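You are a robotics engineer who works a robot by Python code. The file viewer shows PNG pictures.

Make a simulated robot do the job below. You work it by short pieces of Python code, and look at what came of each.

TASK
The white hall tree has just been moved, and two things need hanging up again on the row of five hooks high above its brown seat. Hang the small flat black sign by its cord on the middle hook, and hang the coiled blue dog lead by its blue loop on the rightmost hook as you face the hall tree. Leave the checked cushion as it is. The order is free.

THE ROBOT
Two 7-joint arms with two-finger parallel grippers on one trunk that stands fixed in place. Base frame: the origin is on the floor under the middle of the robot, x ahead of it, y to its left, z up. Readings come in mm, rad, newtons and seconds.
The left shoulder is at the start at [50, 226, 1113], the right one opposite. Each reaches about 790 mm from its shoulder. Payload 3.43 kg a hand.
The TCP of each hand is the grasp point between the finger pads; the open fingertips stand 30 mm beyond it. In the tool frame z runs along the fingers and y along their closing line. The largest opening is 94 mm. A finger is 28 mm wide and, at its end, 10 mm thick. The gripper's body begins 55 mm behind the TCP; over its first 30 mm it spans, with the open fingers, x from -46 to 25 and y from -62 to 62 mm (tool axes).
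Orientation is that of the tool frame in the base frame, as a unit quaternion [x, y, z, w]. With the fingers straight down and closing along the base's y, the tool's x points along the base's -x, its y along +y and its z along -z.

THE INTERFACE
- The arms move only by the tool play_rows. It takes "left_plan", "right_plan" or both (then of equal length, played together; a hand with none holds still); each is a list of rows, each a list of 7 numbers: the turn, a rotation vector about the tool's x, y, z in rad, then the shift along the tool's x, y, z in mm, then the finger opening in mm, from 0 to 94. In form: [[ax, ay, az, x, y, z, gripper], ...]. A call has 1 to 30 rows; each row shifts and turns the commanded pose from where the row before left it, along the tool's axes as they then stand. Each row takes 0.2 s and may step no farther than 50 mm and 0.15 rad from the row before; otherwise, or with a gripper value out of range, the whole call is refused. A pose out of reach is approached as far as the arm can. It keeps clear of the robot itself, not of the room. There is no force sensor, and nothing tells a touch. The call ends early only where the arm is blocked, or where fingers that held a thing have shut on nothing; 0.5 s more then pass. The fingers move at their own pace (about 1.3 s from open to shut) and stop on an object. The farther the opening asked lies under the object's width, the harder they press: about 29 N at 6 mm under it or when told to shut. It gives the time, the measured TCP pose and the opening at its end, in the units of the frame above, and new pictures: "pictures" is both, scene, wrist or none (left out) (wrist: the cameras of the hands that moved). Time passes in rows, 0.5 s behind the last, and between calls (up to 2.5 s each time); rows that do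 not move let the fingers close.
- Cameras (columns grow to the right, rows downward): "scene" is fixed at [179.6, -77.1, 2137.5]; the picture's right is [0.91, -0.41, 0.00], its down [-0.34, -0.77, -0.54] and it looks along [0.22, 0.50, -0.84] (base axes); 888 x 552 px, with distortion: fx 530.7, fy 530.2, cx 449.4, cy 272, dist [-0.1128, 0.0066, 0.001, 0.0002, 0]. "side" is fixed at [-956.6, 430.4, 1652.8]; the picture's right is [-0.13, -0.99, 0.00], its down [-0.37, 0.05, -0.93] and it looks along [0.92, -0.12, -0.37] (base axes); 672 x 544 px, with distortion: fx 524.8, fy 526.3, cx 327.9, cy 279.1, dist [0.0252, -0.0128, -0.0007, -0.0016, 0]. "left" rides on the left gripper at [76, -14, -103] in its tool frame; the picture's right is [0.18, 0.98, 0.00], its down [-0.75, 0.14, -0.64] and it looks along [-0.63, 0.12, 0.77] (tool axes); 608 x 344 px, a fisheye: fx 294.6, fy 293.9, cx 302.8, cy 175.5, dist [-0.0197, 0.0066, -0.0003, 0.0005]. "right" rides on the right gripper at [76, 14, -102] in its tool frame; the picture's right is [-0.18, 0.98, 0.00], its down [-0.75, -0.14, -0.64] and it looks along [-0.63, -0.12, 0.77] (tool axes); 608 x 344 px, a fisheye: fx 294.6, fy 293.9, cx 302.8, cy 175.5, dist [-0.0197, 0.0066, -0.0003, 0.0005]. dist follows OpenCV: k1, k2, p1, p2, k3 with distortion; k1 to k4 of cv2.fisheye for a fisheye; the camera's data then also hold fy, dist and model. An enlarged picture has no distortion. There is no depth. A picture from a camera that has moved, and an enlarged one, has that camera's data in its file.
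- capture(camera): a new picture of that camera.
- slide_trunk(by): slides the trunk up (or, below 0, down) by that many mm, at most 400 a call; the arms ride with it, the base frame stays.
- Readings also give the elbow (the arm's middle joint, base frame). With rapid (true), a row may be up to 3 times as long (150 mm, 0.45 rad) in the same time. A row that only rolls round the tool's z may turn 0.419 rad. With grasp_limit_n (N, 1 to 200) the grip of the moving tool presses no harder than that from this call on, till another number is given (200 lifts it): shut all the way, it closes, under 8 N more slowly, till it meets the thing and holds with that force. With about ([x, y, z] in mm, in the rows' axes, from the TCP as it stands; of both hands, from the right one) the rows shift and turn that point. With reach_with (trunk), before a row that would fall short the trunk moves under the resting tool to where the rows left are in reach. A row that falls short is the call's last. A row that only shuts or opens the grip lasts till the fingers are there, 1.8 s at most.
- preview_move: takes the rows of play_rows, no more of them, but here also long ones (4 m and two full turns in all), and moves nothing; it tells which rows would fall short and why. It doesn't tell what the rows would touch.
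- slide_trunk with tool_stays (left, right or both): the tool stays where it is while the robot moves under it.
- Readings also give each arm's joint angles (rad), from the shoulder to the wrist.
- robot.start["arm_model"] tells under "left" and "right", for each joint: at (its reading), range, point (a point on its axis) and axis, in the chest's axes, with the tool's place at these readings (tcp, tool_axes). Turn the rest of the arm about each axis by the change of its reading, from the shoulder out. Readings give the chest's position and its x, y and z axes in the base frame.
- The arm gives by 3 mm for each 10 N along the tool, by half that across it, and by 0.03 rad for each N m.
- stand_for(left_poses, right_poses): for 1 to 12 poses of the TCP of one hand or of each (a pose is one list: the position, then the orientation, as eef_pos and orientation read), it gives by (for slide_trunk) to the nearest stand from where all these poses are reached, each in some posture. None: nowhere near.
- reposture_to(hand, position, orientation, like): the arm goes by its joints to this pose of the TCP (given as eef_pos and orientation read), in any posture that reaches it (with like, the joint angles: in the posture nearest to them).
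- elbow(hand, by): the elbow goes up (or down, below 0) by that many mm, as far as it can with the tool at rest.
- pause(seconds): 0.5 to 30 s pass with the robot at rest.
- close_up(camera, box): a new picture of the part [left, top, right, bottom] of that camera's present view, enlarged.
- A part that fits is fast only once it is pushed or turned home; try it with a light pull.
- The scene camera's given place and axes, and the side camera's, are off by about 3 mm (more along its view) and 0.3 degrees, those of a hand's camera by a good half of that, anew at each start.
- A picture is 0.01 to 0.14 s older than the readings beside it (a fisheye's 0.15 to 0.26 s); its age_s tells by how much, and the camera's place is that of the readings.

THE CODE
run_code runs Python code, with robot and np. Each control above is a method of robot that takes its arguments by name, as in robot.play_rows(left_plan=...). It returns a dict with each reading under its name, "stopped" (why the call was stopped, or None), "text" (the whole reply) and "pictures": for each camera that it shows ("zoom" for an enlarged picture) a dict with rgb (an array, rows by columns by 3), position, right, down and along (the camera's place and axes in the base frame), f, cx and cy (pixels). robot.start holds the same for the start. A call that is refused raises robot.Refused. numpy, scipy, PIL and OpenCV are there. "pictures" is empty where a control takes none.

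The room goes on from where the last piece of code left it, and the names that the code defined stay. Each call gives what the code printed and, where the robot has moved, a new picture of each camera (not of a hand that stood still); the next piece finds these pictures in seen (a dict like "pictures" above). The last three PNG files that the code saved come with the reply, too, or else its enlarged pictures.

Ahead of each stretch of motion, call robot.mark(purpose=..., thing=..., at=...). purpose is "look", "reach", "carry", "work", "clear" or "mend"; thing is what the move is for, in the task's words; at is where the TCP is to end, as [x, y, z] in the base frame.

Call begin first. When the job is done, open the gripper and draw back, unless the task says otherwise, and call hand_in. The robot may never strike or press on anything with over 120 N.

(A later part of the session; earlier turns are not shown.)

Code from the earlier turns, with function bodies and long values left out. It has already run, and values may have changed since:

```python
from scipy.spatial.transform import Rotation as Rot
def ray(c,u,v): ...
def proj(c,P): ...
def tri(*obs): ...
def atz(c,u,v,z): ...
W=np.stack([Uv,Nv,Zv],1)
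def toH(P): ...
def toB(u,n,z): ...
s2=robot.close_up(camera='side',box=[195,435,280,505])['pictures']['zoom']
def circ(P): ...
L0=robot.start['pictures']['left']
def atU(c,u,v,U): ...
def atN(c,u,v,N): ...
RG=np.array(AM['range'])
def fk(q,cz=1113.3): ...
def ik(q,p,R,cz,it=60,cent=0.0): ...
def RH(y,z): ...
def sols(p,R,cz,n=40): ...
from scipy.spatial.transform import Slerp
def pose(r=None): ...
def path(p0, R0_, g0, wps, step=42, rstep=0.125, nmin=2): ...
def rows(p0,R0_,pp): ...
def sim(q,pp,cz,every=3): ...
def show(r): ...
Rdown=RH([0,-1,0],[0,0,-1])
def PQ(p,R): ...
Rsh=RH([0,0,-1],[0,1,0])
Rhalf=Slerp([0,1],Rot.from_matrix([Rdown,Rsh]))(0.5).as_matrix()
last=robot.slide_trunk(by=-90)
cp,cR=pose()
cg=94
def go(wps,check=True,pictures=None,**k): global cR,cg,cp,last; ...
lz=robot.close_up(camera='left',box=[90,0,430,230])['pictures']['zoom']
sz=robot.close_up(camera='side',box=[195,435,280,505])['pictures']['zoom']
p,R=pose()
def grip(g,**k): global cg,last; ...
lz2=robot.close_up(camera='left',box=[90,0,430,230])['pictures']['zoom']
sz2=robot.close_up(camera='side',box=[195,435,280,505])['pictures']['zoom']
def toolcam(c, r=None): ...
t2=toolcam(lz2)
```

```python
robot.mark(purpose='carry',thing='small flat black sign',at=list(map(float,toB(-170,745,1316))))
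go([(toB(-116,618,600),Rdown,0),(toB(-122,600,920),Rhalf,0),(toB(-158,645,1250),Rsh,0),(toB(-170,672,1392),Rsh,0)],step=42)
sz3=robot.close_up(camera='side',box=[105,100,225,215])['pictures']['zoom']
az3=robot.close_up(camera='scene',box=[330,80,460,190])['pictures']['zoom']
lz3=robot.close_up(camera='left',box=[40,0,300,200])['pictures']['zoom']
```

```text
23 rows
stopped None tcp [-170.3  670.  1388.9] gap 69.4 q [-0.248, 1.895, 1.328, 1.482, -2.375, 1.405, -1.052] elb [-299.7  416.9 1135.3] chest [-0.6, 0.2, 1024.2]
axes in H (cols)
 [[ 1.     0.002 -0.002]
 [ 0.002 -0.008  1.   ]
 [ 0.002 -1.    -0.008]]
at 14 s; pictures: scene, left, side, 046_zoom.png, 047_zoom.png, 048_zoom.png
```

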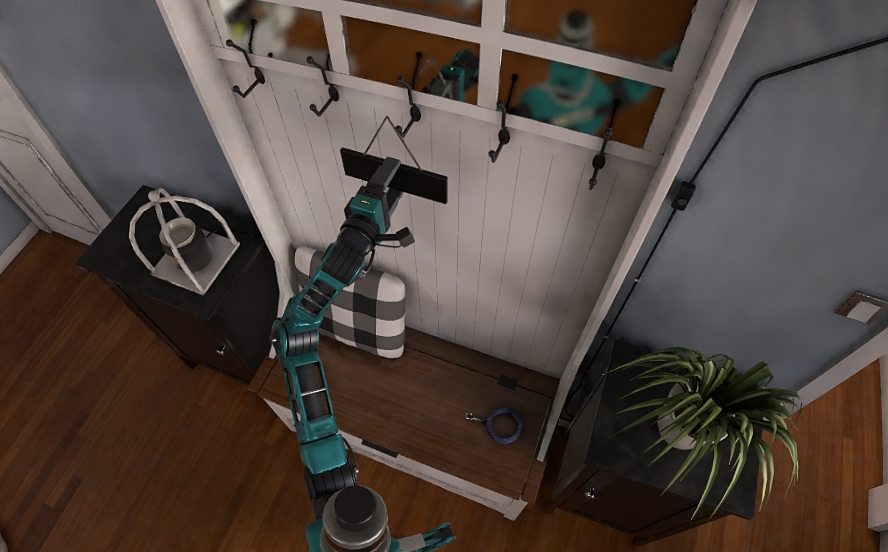

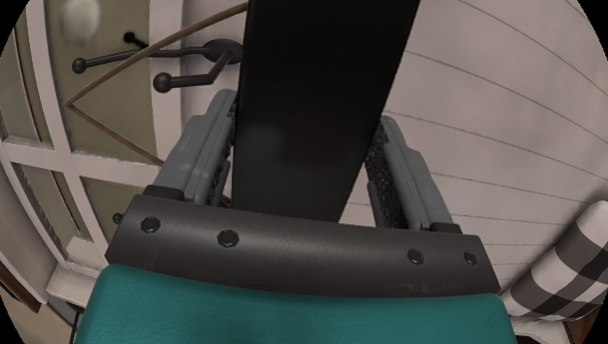

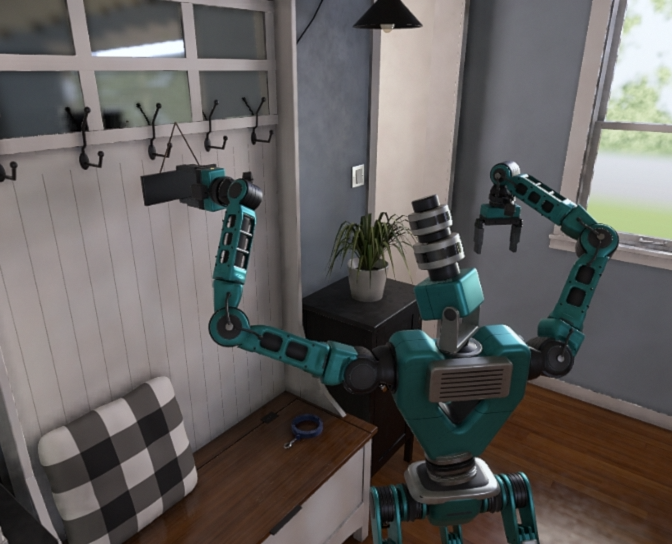

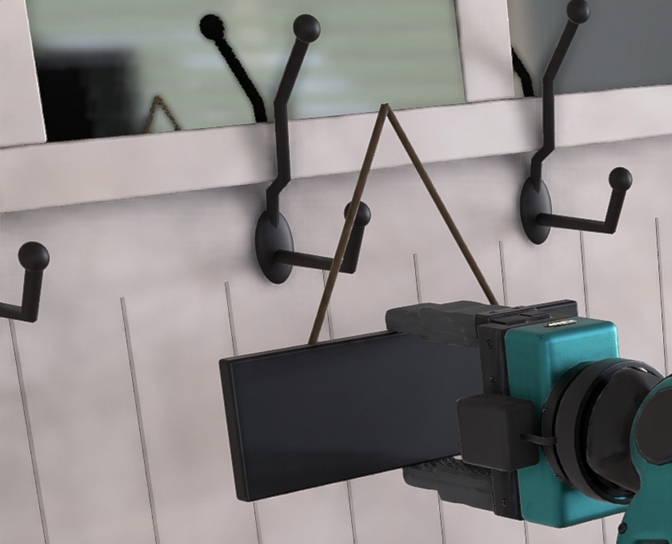

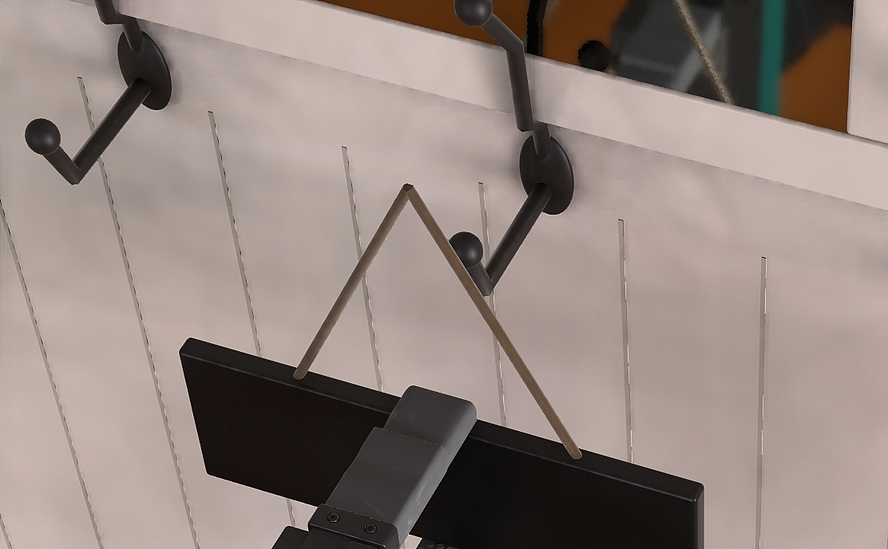

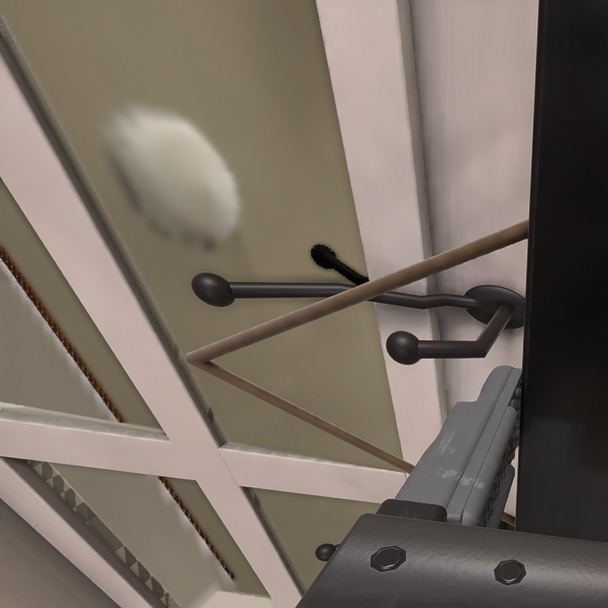

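```python
def T(*o):
    a,b=tri(*o);return toH(a),b
print('apex',T((sz3,385,106),(az3,409,188)),T((sz3,385,106),(az3,409,188),(lz3,190,359)))
print('ball',T((sz3,358,214),(az3,465,250)),T((sz3,358,214),(az3,465,250),(lz3,403,348)))
print('cord L',T((sz3,313,343),(az3,299,375)))
print('fingertip top left corner',T((sz3,388,311),(az3,410,387)))
print('board tl back',T((sz3,220,360),(az3,190,338)))
print(toH(cp))
```

```text
apex (array([-171.9,  698.5, 1531.6]), [0.5, 0.5]) (array([-171.4,  697.6, 1532.5]), [1.4, 0.6, 1.4])
ball (array([-170.3,  732. , 1476. ]), [0.6, 0.6]) (array([-169.9,  731.4, 1476.9]), [1.2, 0.8, 1.2])
cord L (array([-230.6,  697.3, 1422.5]), [0.6, 0.6])
fingertip top left corner (array([-182.7,  698.9, 1431.6]), [0.7, 0.7])
board tl back (array([-280.8,  701.7, 1421.1]), [0.8, 0.8])
[-170.  672. 1392.]
at 14 s; pictures: none, as the robot has not moved
```

```python
b=cp.copy()
go([(b+toB(1.5,32,-2),Rsh,0),(b+toB(1.5,52,-14),Rsh,0),(b+toB(1.5,68,-42),Rsh,0),(b+toB(1.5,71,-71),Rsh,0)],step=16)
sz4=robot.close_up(camera='side',box=[105,120,225,235])['pictures']['zoom']
az4=robot.close_up(camera='scene',box=[350,90,470,200])['pictures']['zoom']
lz4=robot.close_up(camera='left',box=[30,50,150,160])['pictures']['zoom']
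```

```text
9 rows
stopped None tcp [-170.1  742.7 1318.7] gap 69.4 q [-0.344, 1.759, 1.21, 1.497, -2.452, 1.178, -0.96] elb [-307.2  423.7 1094. ] chest [-0.6, 0.2, 1024.2]
axes in H (cols)
 [[ 1.  0. -0.]
 [ 0.  0.  1.]
 [ 0. -1.  0.]]
at 16 s; pictures: scene, left, side, 052_zoom.png, 053_zoom.png, 054_zoom.png
```

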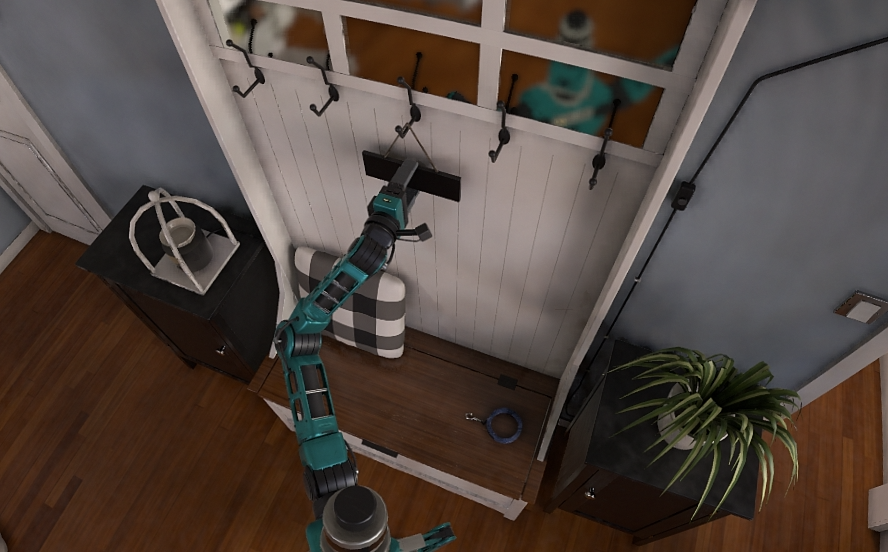

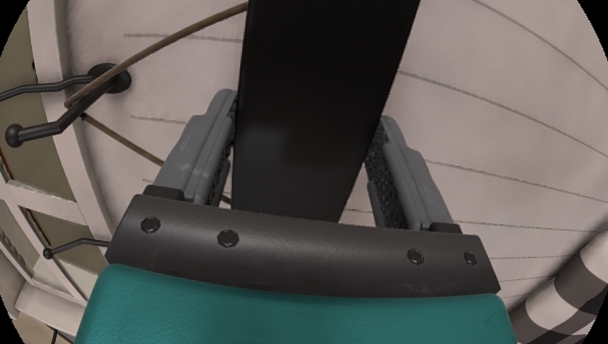

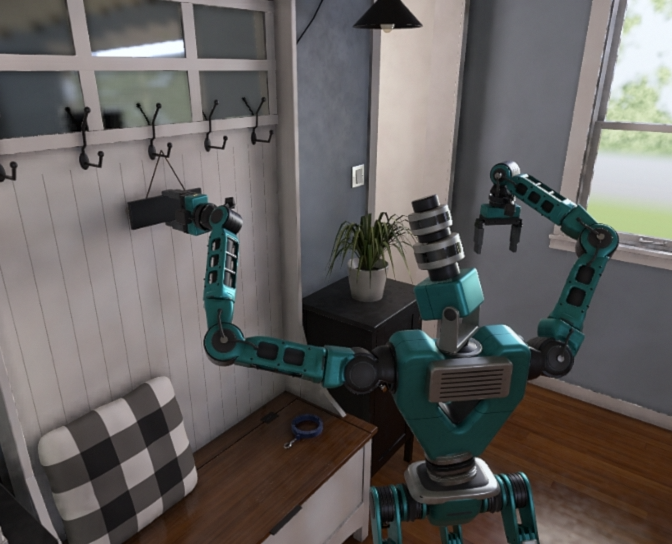

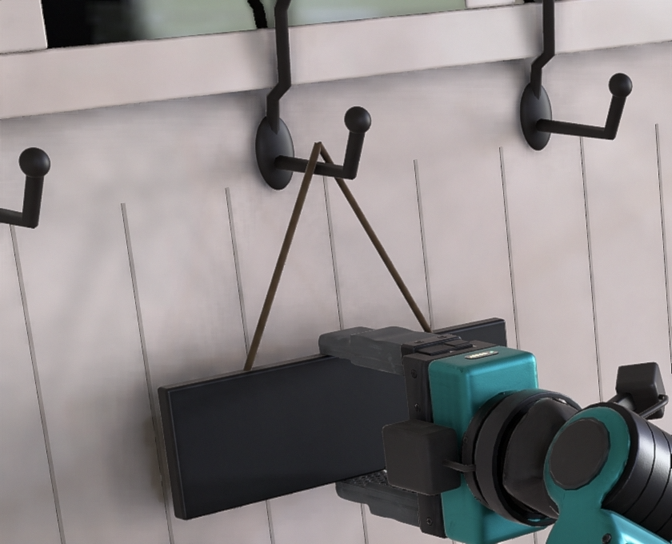

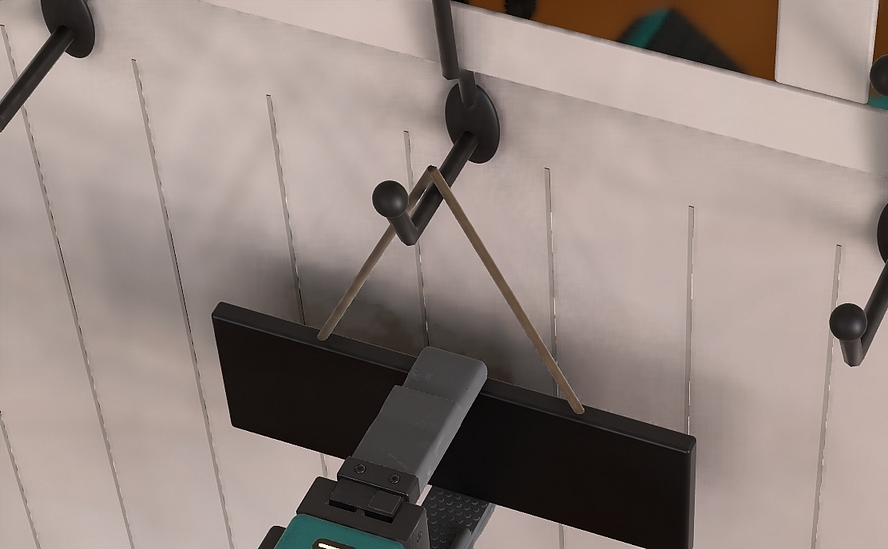

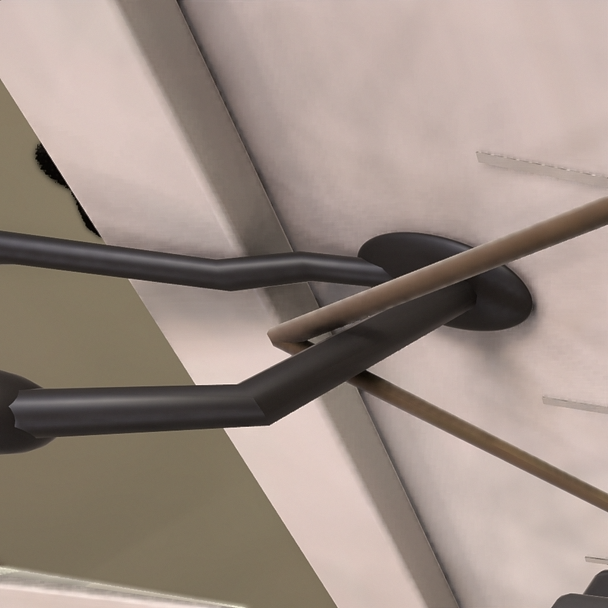

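```python
print('apex',T((sz4,319,144),(az4,432,170)))
ang=np.radians(55);dH=np.array([-np.cos(ang),-np.sin(ang),0])
ringc=np.array([166,594.5,0]);gH=ringc+48*dH
Rld=RH(dH,[0,0,-1]);a2=np.radians(49.5);yh=np.array([np.sin(a2),0,-np.cos(a2)]);Rlh=RH(yh,[0,1,0])
def mix(a,b,t):return Slerp([0,1],Rot.from_matrix([a,b]))(t).as_matrix()
back=(cp+toB(0,-55,0),Rsh,90)
for via in [None,(0,560,950),(-30,540,930),(-50,520,900)]:
    w=[back]+([(toB(*via),mix(Rsh,Rld,0.55),60)] if via else [])+[(toB(gH[0],gH[1],600),Rld,42)]
    pp=path(cp,cR,90,w,step=46)
    seq=pp[1::2]+[pp[-1],(toB(gH[0],gH[1],533),Rld,42),(toB(gH[0],gH[1],540),Rld,42),(toB(226,660,1427-160),Rlh,42),(toB(226,750,1420-160),Rlh,42),(toB(226,750,1376-160),Rlh,42)]
    print(via,len(pp),len(seq),robot.preview_move(left_plan=rows(cp,cR,seq))['text'])
    sim(last['left_joint angles'],pp,1024,every=6)
```

```text
apex (array([-170.2,  767.9, 1460.6]), [0.7, 0.7])
None 23 17 left hand would fall short: row 11, 12, 13, 14, 15, 16, 17 (row 11: joint 1, 2 at its end (1 is at the shoulder); short by 73.0 mm and 0.07 rad; another posture of the arm reaches the last pose; with reach_with the robot looks for a place from which the rows are in reach)
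0 [-0.29  1.74  1.2   1.57 -2.45  1.24 -0.96] 0.0 tcp [-168.5  722.7 1321. ] elb [-314.7  423.1 1089.9] cam [ -92.5  619.7 1335. ]
6 [-0.08  1.73  1.11  1.86 -1.94  1.87 -0.99] 0.0 tcp [-123.7  604.  1215.8] elb [-324.9  414.8 1087.8] cam [ -59.2  509.4 1274.8]
12 [-0.33  1.66  0.71  2.16 -1.75  1.65 -0.66] 0.0 tcp [-20.  566.6 972.2] elb [-318.7  426.8 1057.2] cam [  43.3  498.3 1061.1]
18 [-1.09  2.3   0.5   1.79 -1.54  0.8  -0.53] 0.0 tcp [ 84.8 556.2 726.1] elb [-143.2  487.4 1105.5] cam [152.2 512.6 826.8]
22 [-1.15  2.57  0.3   1.57 -1.05  0.46 -0.84] 0.377 tcp [138.5 555.2 600. ] elb [ -66.2  480.4 1111.5] cam [208.8 523.1 703. ]
(0, 560, 950) 21 16 left hand would fall short: row 10, 11, 12, 13, 14, 15, 16 (row 10: joint 1, 2 at its end (1 is at the shoulder); short by 71.0 mm and 0.122 rad; another posture of the arm reaches the last pose; with reach_with the robot looks for a place from which the rows are in reach)
0 [-0.29  1.74  1.2   1.57 -2.45  1.24 -0.96] 0.0 tcp [-168.5  722.2 1321. ] elb [-314.8  423.1 1089.7] cam [ -92.5  619.2 1335. ]
6 [-0.18  1.58  1.08  2.18 -2.09  1.83 -0.77] 0.0 tcp [ -89.7  588.1 1151.1] elb [-330.2  418.3 1043.2] cam [ -24.   490.3 1203. ]
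12 [-0.54  1.78  0.59  2.28 -2.02  1.39 -0.31] 0.0 tcp [ 20.3 558.8 901.5] elb [-296.   440.  1079.4] cam [ 83.1 483.  984.5]
18 [-1.15  2.57  0.31  1.63 -1.24  0.49 -0.64] 0.17 tcp [121.3 555.3 646. ] elb [ -66.1  480.4 1111.5] cam [189.7 516.1 747.8]
20 [-1.15  2.57  0.3   1.57 -1.05  0.46 -0.84] 0.377 tcp [138.5 555.2 600. ] elb [ -66.2  480.4 1111.5] cam [208.8 523.1 703. ]
(-30, 540, 930) 22 17 left hand would fall short: row 10, 11, 12, 13, 14, 15, 16, 17 (row 10: joint 1, 2 at its end (1 is at the shoulder); short by 38.0 mm and 0.07 rad; another posture of the arm reaches the last pose; with reach_with the robot looks for a place from which the rows are in reach)
0 [-0.29  1.75  1.2   1.56 -2.45  1.24 -0.96] 0.0 tcp [-168.5  723.1 1321. ] elb [-314.6  423.1 1090. ] cam [ -92.5  620.1 1335. ]
6 [-0.14  1.52  1.14  2.21 -2.11  1.89 -0.84] 0.0 tcp [-114.1  577.  1157.7] elb [-333.9  415.7 1024.6] cam [ -48.   478.3 1207.3]
12 [-0.5   1.48  0.7   2.44 -2.14  1.62 -0.45] 0.0 tcp [-23.3 540.  914.3] elb [-335.4  413.2 1002.6] cam [ 39.4 460.2 993.5]
18 [-1.14  2.54  0.29  1.75 -1.51  0.51 -0.37] 0.0 tcp [ 93.8 546.7 678.7] elb [ -73.3  481.6 1112.1] cam [160.8 501.5 778.9]
21 [-1.15  2.57  0.3   1.57 -1.05  0.46 -0.84] 0.377 tcp [138.5 555.2 600. ] elb [ -66.2  480.4 1111.5] cam [208.8 523.1 703. ]
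(-50, 520, 900) 22 17 left hand would fall short: row 6, 7, 8, 10, 11, 12, 13, 14, 15, 16, 17 (row 6: joint 4 at its end (1 is at the shoulder); short by 90.0 mm and 0.14 rad; another posture of the arm reaches the last pose; with reach_with the robot looks for a place from which the rows are in reach)
0 [-0.29  1.74  1.2   1.57 -2.45  1.24 -0.96] 0.0 tcp [-168.5  722.8 1321. ] elb [-314.7  423.1 1089.9] cam [ -92.5  619.8 1335. ]
6 [-0.13  1.46  1.18  2.27 -2.11  1.93 -0.88] 0.0 tcp [-127.1  565.5 1151.7] elb [-335.7  413.3 1007.4] cam [ -60.8  466.4 1200.4]
12 [-0.47  1.26  0.71  2.51 -2.26  1.72 -0.56] 0.044 tcp [-50.4 520.  900.9] elb [-348.4  385.1  944.7] cam [ 12.4 438.2 978.1]
18 [-1.14  2.54  0.27  1.8  -1.62  0.49 -0.26] 0.0 tcp [ 83.7 535.2 671.5] elb [ -73.9  481.7 1112.1] cam [150.7 489.8 771.6]
21 [-1.15  2.57  0.3   1.57 -1.05  0.46 -0.84] 0.377 tcp [138.5 555.2 600. ] elb [ -66.2  480.4 1111.5] cam [208.8 523.1 703. ]
at 16 s; pictures: scene, side
```

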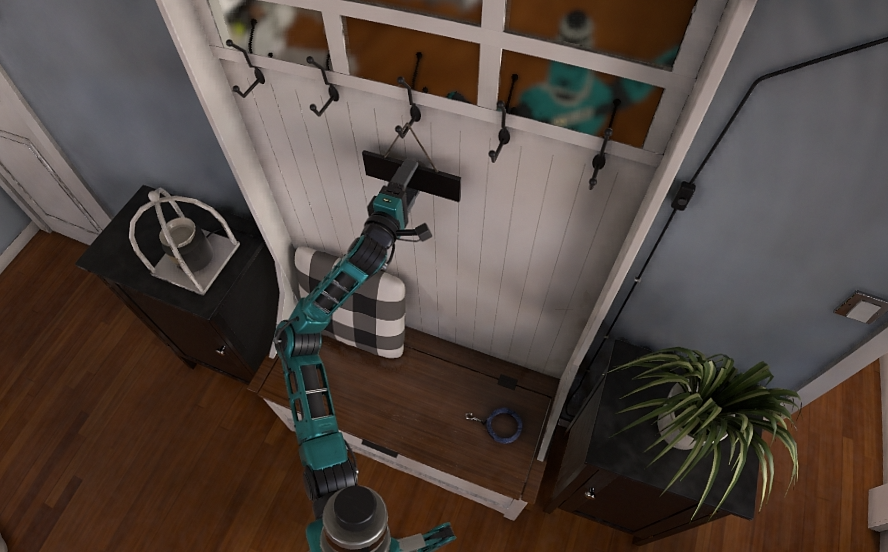

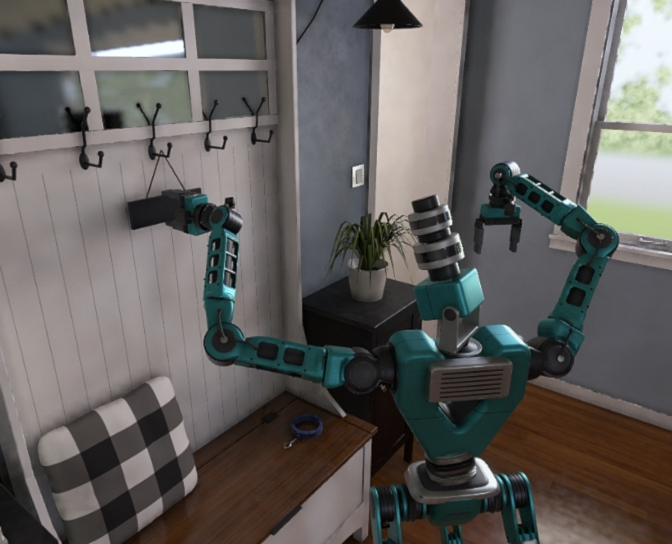

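```python
qn=np.array(last['left_joint angles'])
def simq(q,pp,cz):
    q=np.array(q,float);em=0;mg=9
    for P,Q,g in pp:
        q,e=ik(q,P,Q,cz,cent=0.1,it=25);em=max(em,e);mg=min(mg,(q-RG[:,0]).min(),(RG[:,1]-q).min())
    return q,em,mg
for via,t in [((-100,570,900),0.75),((-100,570,800),0.8),((-80,560,760),0.85),((-50,550,740),0.85),((-40,520,800),0.9),((-20,500,850),0.95),((-60,540,850),0.9),((-60,560,720),0.7),((-20,550,690),0.8)]:
    w=[back,(toB(*via),mix(Rsh,Rld,t),60),(toB(gH[0],gH[1],600),Rld,42)]
    pp=path(cp,cR,90,w,step=46)
    seq=pp+[(toB(gH[0],gH[1],533),Rld,42),(toB(226,660,1427-160),Rlh,42),(toB(226,750,1420-160),Rlh,42),(toB(226,750,1376-160),Rlh,42)]
    print(via,t,len(pp),robot.preview_move(left_plan=rows(cp,cR,seq))['text'][:150],simq(qn,pp,1024))
```

```text
(-100, 570, 900) 0.75 23 left hand would fall short: row 21, 22, 23, 24, 25, 26, 27 (row 21: joint 1, 2 at its end (1 is at the shoulder); short by 45.0 mm and 0.052 rad; anot (array([-1.152,  2.566,  0.303,  1.566, -1.047,  0.463, -0.844]), np.float64(0.37710371421702227), np.float64(0.0))
(-100, 570, 800) 0.8 23 every row is in reach (array([ 0.676,  0.643, -0.84 ,  1.277, -2.242,  1.457, -0.987]), np.float64(1.1775366060159317e-05), np.float64(0.10370570036308657))
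(-80, 560, 760) 0.85 23 every row is in reach (array([ 0.677,  0.644, -0.842,  1.277, -2.24 ,  1.456, -0.986]), np.float64(3.317586332343867e-07), np.float64(0.08388112535184145))
(-50, 550, 740) 0.85 23 left hand would fall short: row 20, 21, 22, 23, 24, 25, 26, 27 (row 20: joint 1, 2 at its end (1 is at the shoulder); short by 11.0 mm and 0.017 rad;  (array([-1.152,  2.566,  0.303,  1.566, -1.047,  0.463, -0.844]), np.float64(0.3771037142167728), np.float64(0.0))
(-40, 520, 800) 0.9 23 left hand would fall short: row 21, 22, 23, 24, 25, 26, 27 (row 21: joint 1, 2 at its end (1 is at the shoulder); short by 45.0 mm and 0.017 rad; anot (array([-1.152,  2.566,  0.303,  1.566, -1.047,  0.463, -0.844]), np.float64(0.3771037142176829), np.float64(0.0))
(-20, 500, 850) 0.95 23 every row is in reach (array([ 0.817,  0.717, -1.111,  1.277, -2.075,  1.343, -0.91 ]), np.float64(7.452252050227945e-07), np.float64(0.006388790123411869))
(-60, 540, 850) 0.9 23 left hand would fall short: row 21, 22, 23, 24, 25, 26, 27 (row 21: joint 1, 2 at its end (1 is at the shoulder); short by 43.0 mm and 0.017 rad; anot (array([-1.152,  2.566,  0.303,  1.566, -1.047,  0.463, -0.844]), np.float64(0.37710371421783856), np.float64(0.0))
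(-60, 560, 720) 0.7 23 every row is in reach (array([ 0.656,  0.628, -0.798,  1.277, -2.27 ,  1.475, -1.001]), np.float64(2.5870636176225182e-08), np.float64(0.07995923770837177))
(-20, 550, 690) 0.8 23 every row is in reach (array([ 0.673,  0.641, -0.833,  1.277, -2.246,  1.46 , -0.989]), np.float64(2.635506344086111e-07), np.float64(0.08644509877033935))
at 16 s; pictures: scene, side
```

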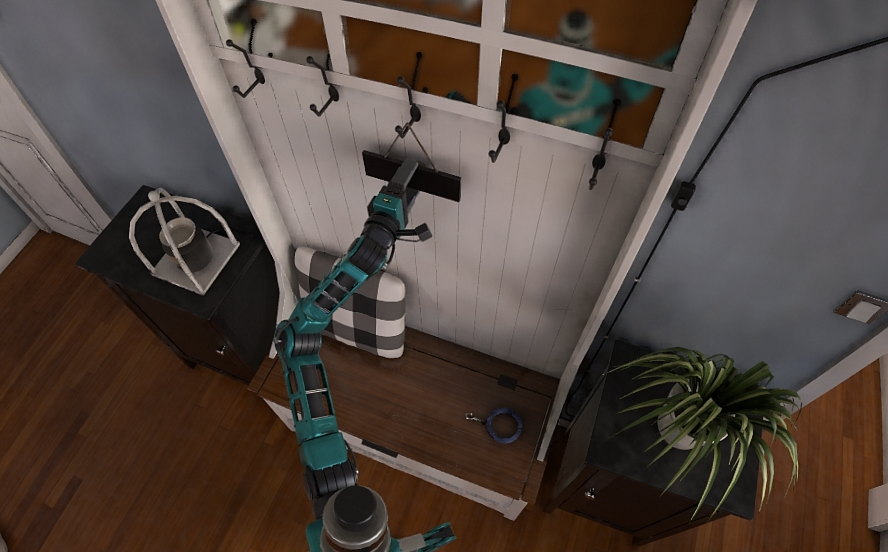

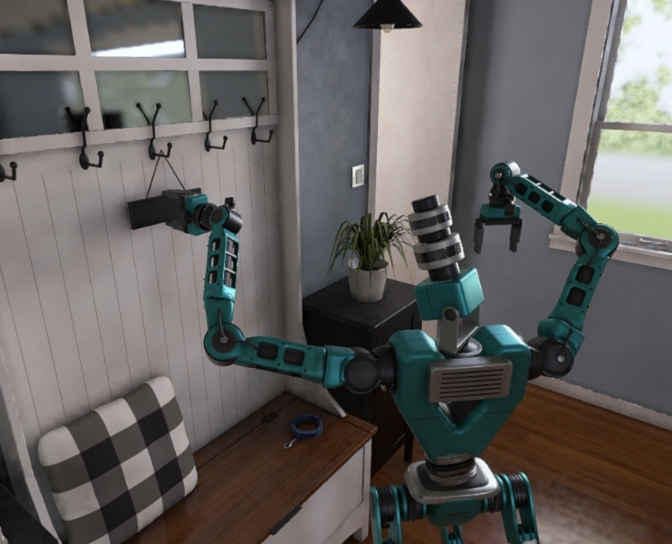

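```python
wl=[back,(toB(-70,568,730),mix(Rsh,Rld,0.75),60),(toB(gH[0],gH[1],595),Rld,42)]
sim(qn,path(cp,cR,90,wl,step=46),1024,every=2)
robot.mark(purpose='clear',thing='small flat black sign',at=list(map(float,back[0])))
grip(90)
sz5=robot.close_up(camera='side',box=[105,120,225,235])['pictures']['zoom']
```

```text
0 [-0.29  1.74  1.2   1.57 -2.45  1.24 -0.96] 0.0 tcp [-168.5  722.7 1321. ] elb [-314.7  423.1 1089.8] cam [ -92.5  619.7 1335. ]
2 [-0.17  1.71  1.21  1.74 -2.33  1.51 -1.03] 0.0 tcp [-167.1  662.8 1305.3] elb [-323.9  417.3 1082.1] cam [ -94.5  559.2 1329.4]
4 [-0.12  1.57  1.19  1.93 -2.21  1.72 -1.05] 0.0 tcp [-159.5  630.7 1226.9] elb [-332.7  416.1 1042. ] cam [ -91.4  529.2 1267.1]
6 [-0.16  1.39  1.17  2.12 -2.17  1.82 -1.04] 0.0 tcp [-149.9  612.5 1139.8] elb [-337.   409.6  987.6] cam [ -84.2  514.7 1191.7]
8 [-0.28  1.22  1.14  2.27 -2.18  1.82 -1.03] 0.0 tcp [-138.8  599.7 1051.9] elb [-342.5  388.3  936.5] cam [ -74.7  506.6 1113.6]
10 [-0.45  1.07  1.06  2.35 -2.23  1.73 -1.02] 0.0 tcp [-125.9  589.7  963.9] elb [-352.8  355.4  902.6] cam [ -62.7  502.4 1034.4]
12 [-0.58  1.    0.89  2.35 -2.31  1.59 -0.98] 0.0 tcp [-110.4  581.3  876.2] elb [-362.1  330.9  891. ] cam [-47.6 501.1 955. ]
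14 [-0.61  1.04  0.61  2.25 -2.36  1.44 -0.92] 0.0 tcp [-90.3 573.7 789.3] elb [-362.7  335.2  896.8] cam [-27.2 502.7 876.3]
16 [-0.36  1.23  0.08  2.06 -2.28  1.28 -0.8 ] 0.0 tcp [-55.9 565.5 707.8] elb [-339.4  386.   924.5] cam [  8.7 507.6 803. ]
18 [ 0.21  1.01 -0.45  1.82 -2.31  1.42 -0.88] 0.0 tcp [ 14.1 559.4 653.2] elb [-266.7  410.5  863.1] cam [ 80.8 512.4 752.8]
20 [ 0.51  0.75 -0.68  1.49 -2.31  1.48 -0.96] 0.0 tcp [ 94.3 556.  613.6] elb [-177.1  423.6  830.4] cam [163.2 518.7 715.7]
22 [ 0.66  0.63 -0.82  1.26 -2.26  1.45 -1.  ] 0.0 tcp [138.5 555.2 595. ] elb [-124.5  430.7  831.7] cam [208.8 523.1 698. ]
stopped None tcp [-170.2  742.6 1318.7] gap 90.0 q [-0.344, 1.759, 1.21, 1.497, -2.452, 1.176, -0.962] elb [-307.2  423.7 1094. ] chest [-0.6, 0.2, 1024.2]
axes in H (cols)
 [[ 1.  0. -0.]
 [ 0.  0.  1.]
 [ 0. -1.  0.]]
at 17 s; pictures: scene, left, side, 072_zoom.png
```

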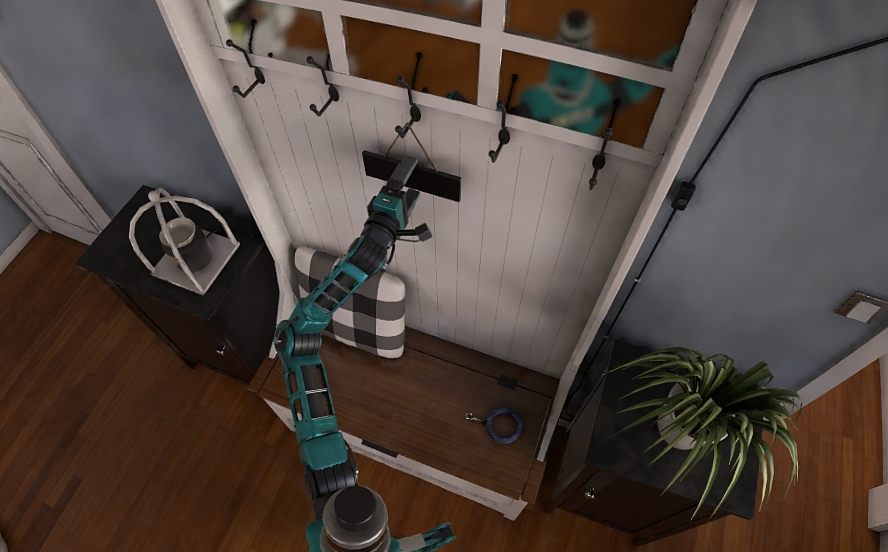

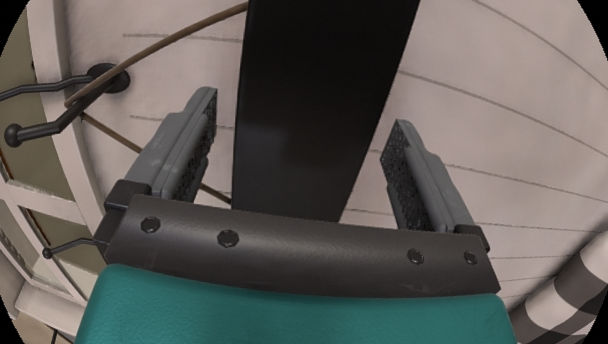

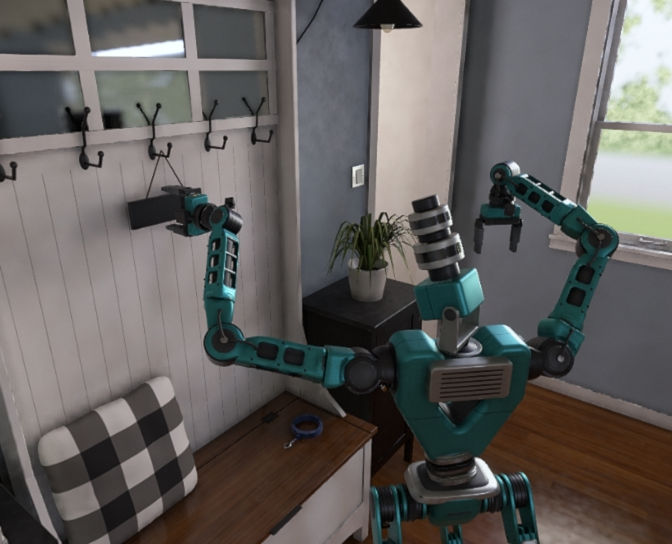

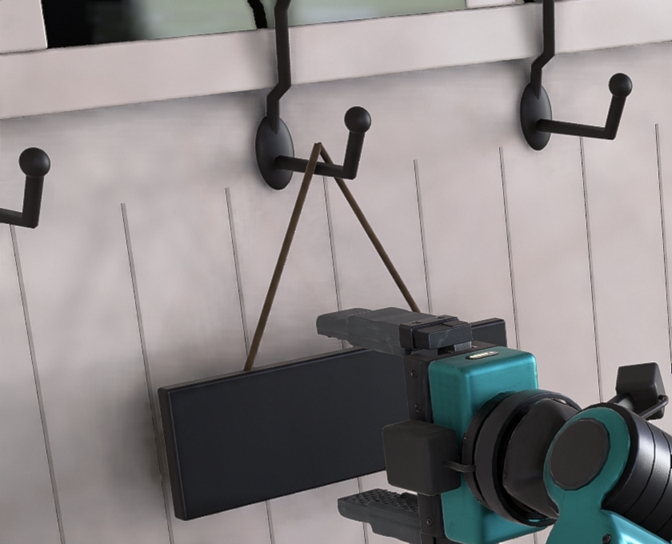

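```python
if go([back],step=40):
    robot.mark(purpose='reach',thing='coiled blue dog lead',at=list(map(float,toB(gH[0],gH[1],532))))
    go(wl[1:],step=46)
lz6=robot.close_up(camera='left',box=[120,0,420,200])['pictures']['zoom']
sz6=robot.close_up(camera='side',box=[270,390,340,460])['pictures']['zoom']
```

```text
3 rows
stopped None tcp [-169.5  688.7 1318.5] gap 90.0 q [-0.255, 1.7, 1.236, 1.696, -2.456, 1.354, -0.962] elb [-323.5  419.4 1079.4] chest [-0.6, 0.2, 1024.2]
axes in H (cols)
 [[ 1.  0. -0.]
 [ 0.  0.  1.]
 [ 0. -1.  0.]]
21 rows
stopped None tcp [138.6 554.4 590.9] gap 42.0 q [0.565, 0.531, -0.595, 1.262, -2.431, 1.543, -1.086] elb [-115.9  406.8  807. ] chest [0.1, -0.2, 1022.2]
axes in H (cols)
 [[ 0.82  -0.573 -0.002]
 [-0.573 -0.82   0.002]
 [-0.003 -0.    -1.   ]]
at 23 s; pictures: scene, left, side, 078_zoom.png, 079_zoom.png
```

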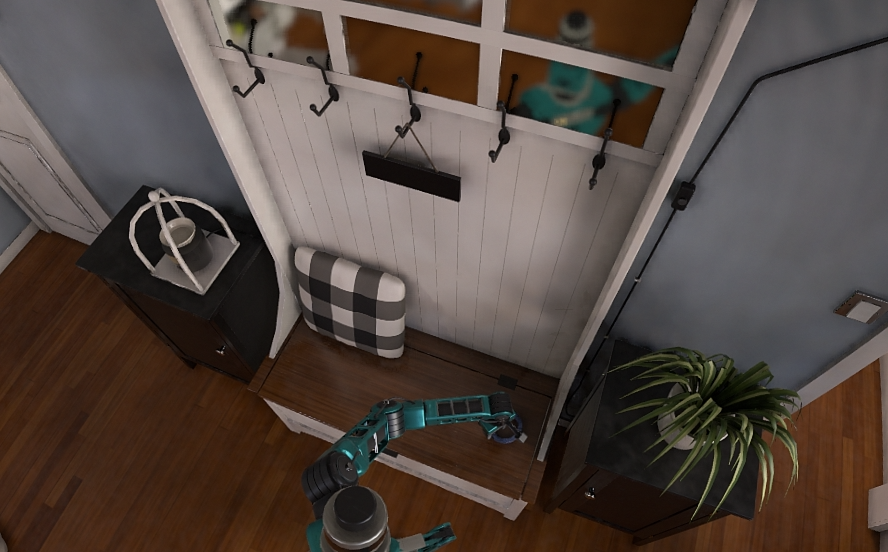

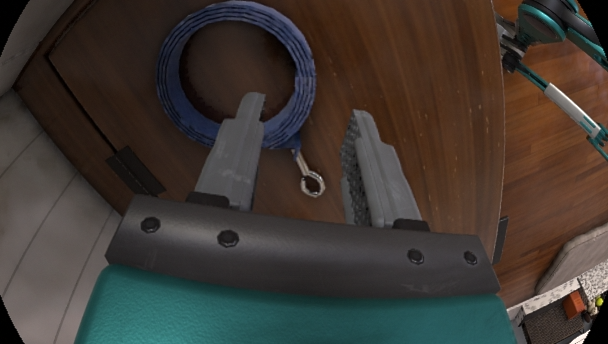

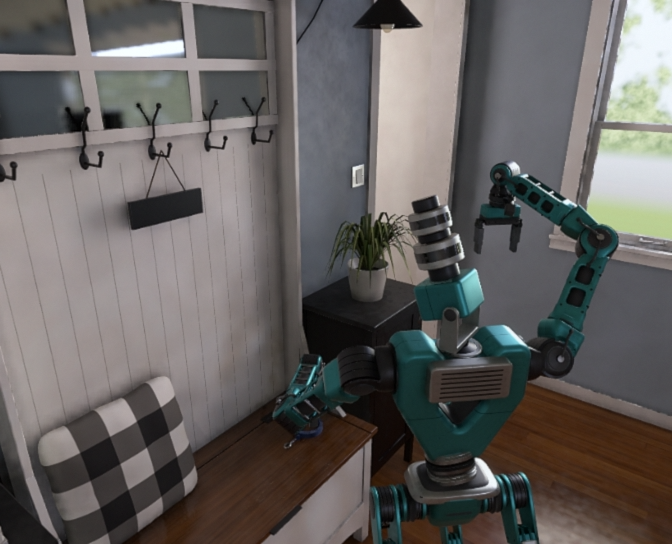

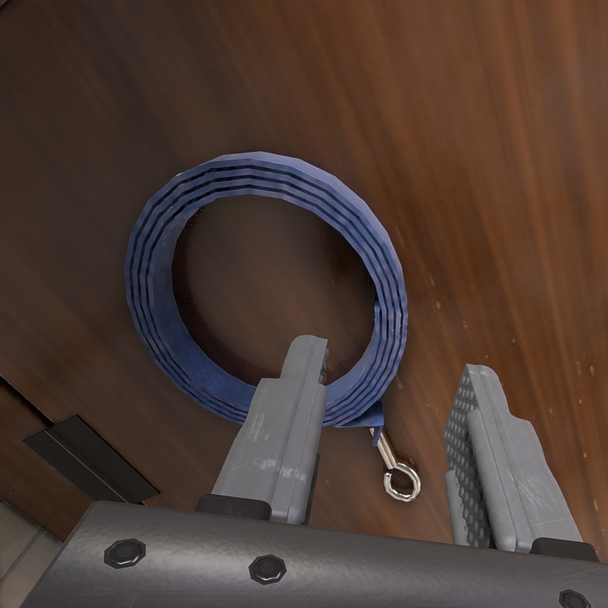

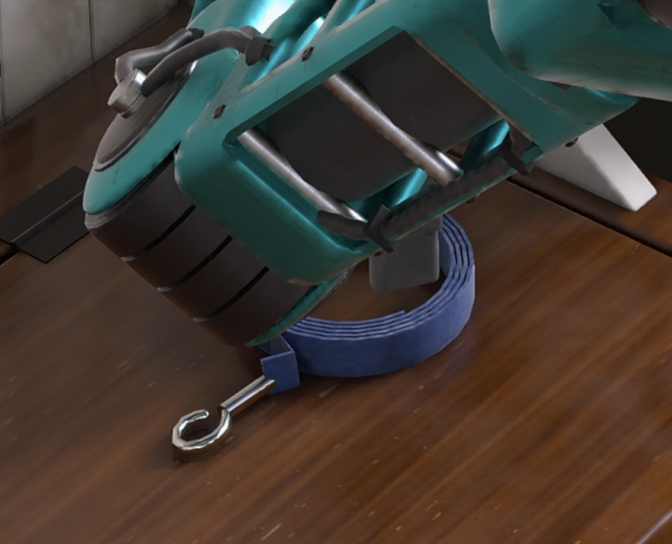

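```python
outer=[(125,285),(135,222),(180,175),(260,159),(335,185),(385,240),(407,315),(397,375),(345,424),(225,416),(165,370)]
t6=toolcam(lz6)
for z in (72,74,76):
    print(z,circ([atz(t6,u,v,z) for u,v in outer]),atz(t6,402,483,z+14))
print(circ([toH(atz(lz6,u,v,517.5)) for u,v in outer]),toH(lz6['position']),toH(cp))
```

```text
72 (array([ -1.7, -45.8]), np.float64(54.3)) [-88.   25.6  86. ]
74 (array([ -2.6, -46.1]), np.float64(54.9)) [-89.8  26.   88. ]
76 (array([ -3.5, -46.5]), np.float64(55.5)) [-91.5  26.4  90. ]
(array([163.8, 593.6]), np.float64(54.9)) [210.3 522.1 694. ] [138.5 555.2 595. ]
at 23 s; pictures: none, as the robot has not moved
```

```python
if go([(cp+Rld@np.array([-1.8,1.8,58.5]),Rld,40)],step=25): grip(0)
lz7=robot.close_up(camera='left',box=[100,0,420,200])['pictures']['zoom']
```

```text
4 rows
stopped None tcp [138.9 553.5 535. ] gap 39.1 q [0.55, 0.457, -0.607, 1.059, -2.468, 1.384, -1.161] elb [-100.3  394.2  792.9] chest [-0.1, 0.4, 1022.6]
axes in H (cols)
 [[ 0.82  -0.573  0.003]
 [-0.573 -0.82  -0.006]
 [ 0.005  0.003 -1.   ]]
stopped None tcp [136.9 553.5 534.9] gap 14.3 q [0.546, 0.461, -0.609, 1.07, -2.473, 1.384, -1.154] elb [-102.4  393.5  794.6] chest [-0.1, 0.4, 1022.6]
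axes in H (cols)
 [[ 0.82  -0.573  0.   ]
 [-0.573 -0.82  -0.002]
 [ 0.001  0.002 -1.   ]]
at 25 s; pictures: scene, left, side, 084_zoom.png
```

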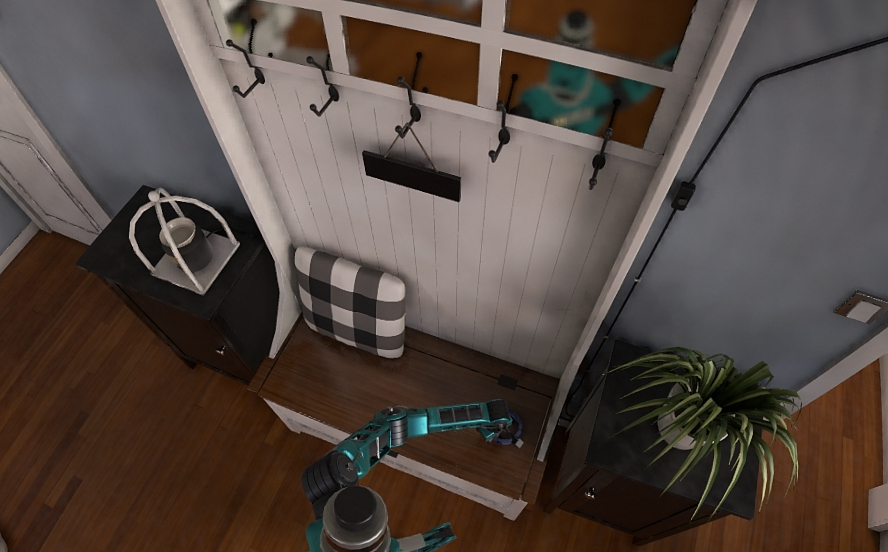

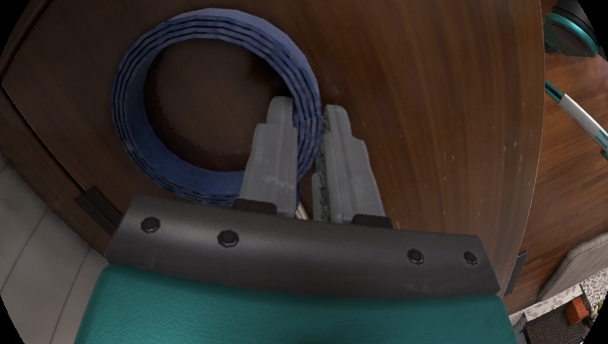

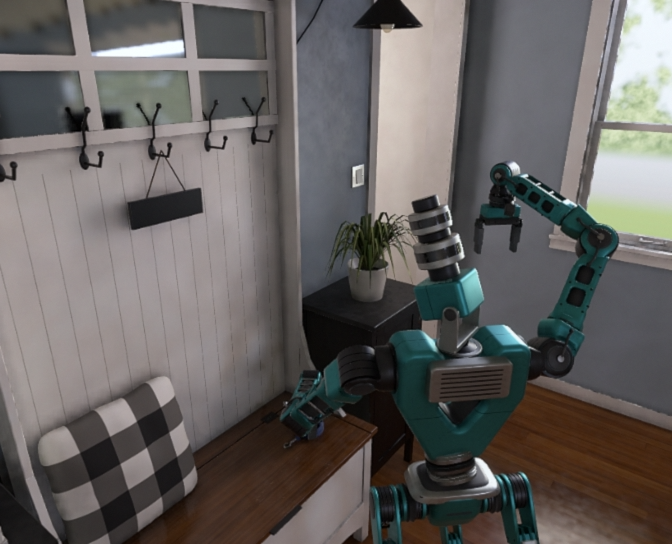

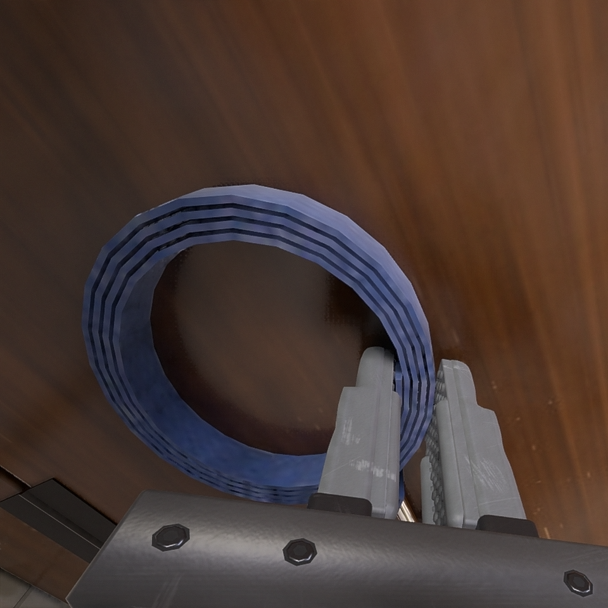

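```python
t7=toolcam(lz7)
o7=[(83,310),(100,250),(165,205),(240,197),(330,225),(400,285),(433,370),(425,435),(270,504),(190,478),(120,415)]
for z in (13,15,17):print(z,circ([atz(t7,u,v,z) for u,v in o7]))
up=150
preh=toB(189.4+48*yh[0],672,1460+48*yh[2])
for w in ([(preh,Rlh,0)],[(toB(165,590,1000),mix(Rld,Rlh,0.55),0),(toB(212,655,1320),Rlh,0),(preh,Rlh,0)]):
    pp=path(cp+[0,0,up],cR,0,w)
    seq=pp+[(preh+toB(0,76,-5),Rlh,0),(preh+toB(0,76,-52),Rlh,0),(preh+toB(0,-30,-52),Rlh,0)]
    print(len(pp),robot.preview_move(left_plan=rows(cp+[0,0,up],cR,seq))['text'])
    sim(last['left_joint angles'],seq,1022.6+up,every=3)
```

```text
13 (array([  1. , -45.7]), np.float64(53.8))
15 (array([ -0.3, -46.3]), np.float64(54.7))
17 (array([ -1.6, -46.9]), np.float64(55.6))
20 every row is in reach
0 [ 0.55  0.52 -0.65  1.17 -2.44  1.39 -1.07] 0.0 tcp [138.2 557.6 704.8] elb [-115.3  403.3  951.1] cam [206.5 524.3 808.7]
3 [ 0.59  0.73 -0.68  1.59 -2.43  1.43 -0.68] 0.0 tcp [152.4 576.1 821.9] elb [-159.5  432.8  986.1] cam [208.4 532.9 929.5]
6 [ 0.75  0.84 -0.71  1.82 -2.49  1.49 -0.36] 0.0 tcp [167.  595.2 942.7] elb [-167.6  459.1 1028. ] cam [ 212.3  539.4 1049.6]
9 [ 1.02  0.86 -0.8   1.9  -2.59  1.59 -0.11] 0.0 tcp [ 181.6  614.3 1063.5] elb [-149.3  482.1 1075.3] cam [ 219.2  544.8 1165.2]
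12 [ 1.36  0.81 -0.96  1.82 -2.7   1.67  0.07] 0.0 tcp [ 196.3  633.4 1184.3] elb [-117.3  497.  1137. ] cam [ 229.9  550.5 1277. ]
15 [ 1.72  0.7  -1.2   1.6  -2.8   1.66  0.24] 0.0 tcp [ 210.9  652.5 1305.1] elb [ -83.   493.3 1215.2] cam [ 244.9  558.1 1385.9]
18 [ 2.08  0.52 -1.57  1.23 -2.76  1.55  0.47] 0.0 tcp [ 224.2  669.7 1414.4] elb [ -50.9  458.6 1305.4] cam [ 262.1  567.5 1483. ]
21 [ 2.07  0.49 -1.81  0.99 -2.7   1.29  0.62] 0.0 tcp [ 225.9  748.  1376.8] elb [ -40.5  457.8 1300.7] cam [ 264.6  645.  1443.7]
22 [ 2.18  0.54 -1.83  1.42 -2.65  1.63  0.72] 0.0 tcp [ 225.9  642.  1376.8] elb [ -63.9  451.9 1323.8] cam [ 264.6  539.  1443.7]
22 every row is in reach
0 [ 0.54  0.52 -0.65  1.17 -2.44  1.38 -1.07] 0.0 tcp [136.8 555.5 700.4] elb [-117.   401.6  949.4] cam [204.9 522.  804.4]
3 [ 0.5   0.73 -0.68  1.62 -2.49  1.35 -0.63] 0.0 tcp [143.7 563.2 792.4] elb [-172.5  421.3  975. ] cam [198.7 519.  900.1]
6 [ 0.58  0.85 -0.71  1.89 -2.64  1.39 -0.25] 0.0 tcp [153.3 575.2 892.8] elb [-190.9  440.3 1005.4] cam [197.1 517.2 999.1]
9 [ 0.77  0.89 -0.79  2.03 -2.81  1.52  0.05] 0.0 tcp [164.8 589.7 998.2] elb [-178.   462.1 1037.2] cam [ 201.   516.9 1098. ]
12 [ 1.33  0.92 -1.23  1.99 -2.82  1.63  0.4 ] 0.0 tcp [ 180.7  611.5 1114.7] elb [-151.2  495.3 1132.6] cam [ 213.9  525.1 1204.3]
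15 [ 1.81  0.8  -1.6   1.8  -2.79  1.67  0.64] 0.0 tcp [ 198.9  637.3 1230.6] elb [-114.9  494.2 1226.4] cam [ 233.6  540.3 1307.9]
18 [ 2.07  0.61 -1.75  1.47 -2.76  1.63  0.71] 0.0 tcp [ 215.6  659.6 1347.5] elb [ -74.1  469.2 1294.2] cam [ 254.4  556.6 1414.3]
21 [ 2.23  0.47 -1.84  1.17 -2.59  1.48  0.59] 0.0 tcp [ 225.9  672.  1428.8] elb [ -51.7  438.  1340.5] cam [ 264.6  569.  1495.7]
24 [ 2.25  0.52 -1.94  1.42 -2.57  1.6   0.77] 0.0 tcp [ 225.9  642.  1376.8] elb [ -66.2  442.7 1339.2] cam [ 264.6  539.  1443.7]
at 25 s; pictures: scene, side
```

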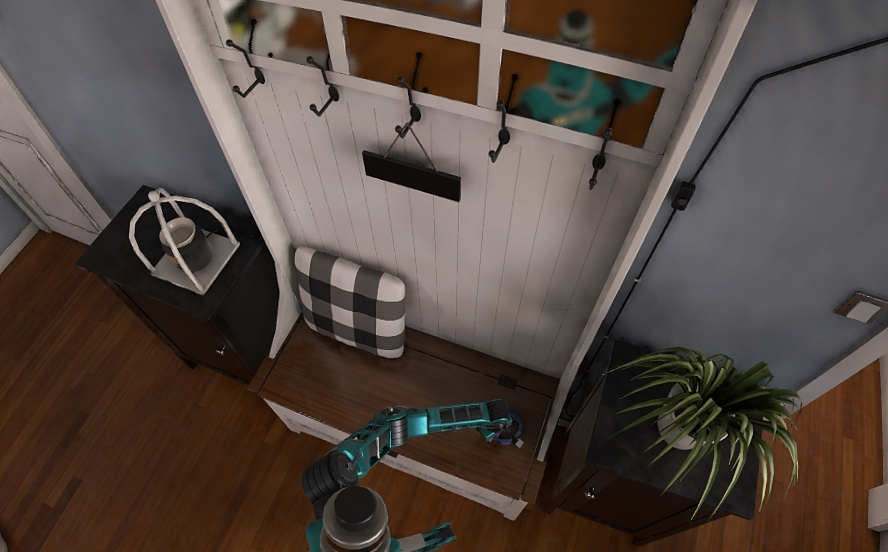

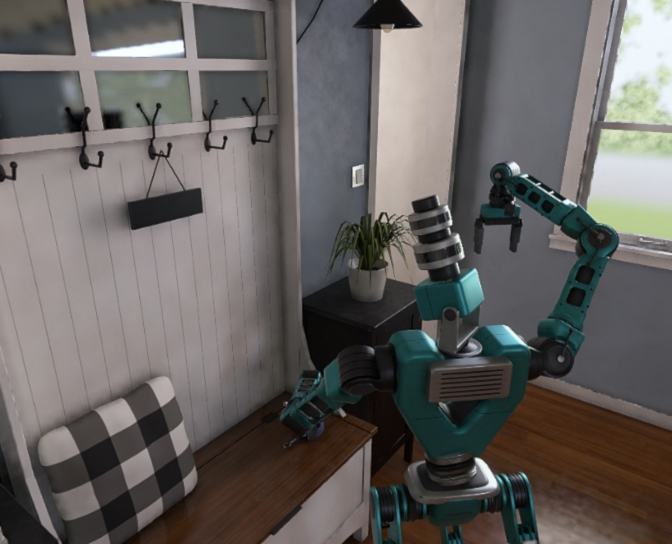

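```python
preh=toB(189.4+46*yh[0],668,1461+46*yh[2])
th=np.linspace(0,2*np.pi,36);ringT=np.r_[np.c_[55*np.cos(th),-46+55*np.sin(th),np.full(36,34)],[[-100,35,24]]]
pp=path(cp+[0,0,up],cR,0,[(preh,Rlh,0)])
mx=np.array([((P+ringT@Q.T)@W).max(0) for P,Q,g in pp]);print(mx.max(0))
assert mx[:,1].max()<716 and mx[:,0].max()<265
robot.mark(purpose='carry',thing='coiled blue dog lead',at=list(map(float,toB(224,748,1378))))
z0=last['chest position'][2]
last=robot.slide_trunk(by=up);show(last)
cp=cp+[0,0,last['chest position'][2]-z0]
assert last['left_finger_gap']>9 and not last['stopped']
go([(preh,Rlh,0)])
sz8=robot.close_up(camera='side',box=[235,90,335,180])['pictures']['zoom']
az8=robot.close_up(camera='scene',box=[540,140,670,260])['pictures']['zoom']
lz8=robot.close_up(camera='left',box=[100,0,420,200])['pictures']['zoom']
```

```text
[ 244.369  712.7   1515.997]
stopped None tcp [136.9 552.6 683.4] gap 14.2 q [0.543, 0.456, -0.602, 1.066, -2.478, 1.386, -1.159] elb [-100.3  393.4  944.5] chest [-0.6, -0.2, 1173.4]
axes in H (cols)
 [[ 0.82  -0.573  0.   ]
 [-0.573 -0.82  -0.002]
 [ 0.001  0.002 -1.   ]]
20 rows
stopped None tcp [ 225.1  668.6 1429.5] gap 14.2 q [2.224, 0.483, -1.813, 1.196, -2.611, 1.499, 0.592] elb [ -53.7  440.7 1339.5] chest [-0.6, -0.3, 1173.4]
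axes in H (cols)
 [[ 0.644  0.765  0.002]
 [-0.001 -0.002  1.   ]
 [ 0.765 -0.644 -0.001]]
at 31 s; pictures: scene, right, left, side, 092_zoom.png, 093_zoom.png, 094_zoom.png
```

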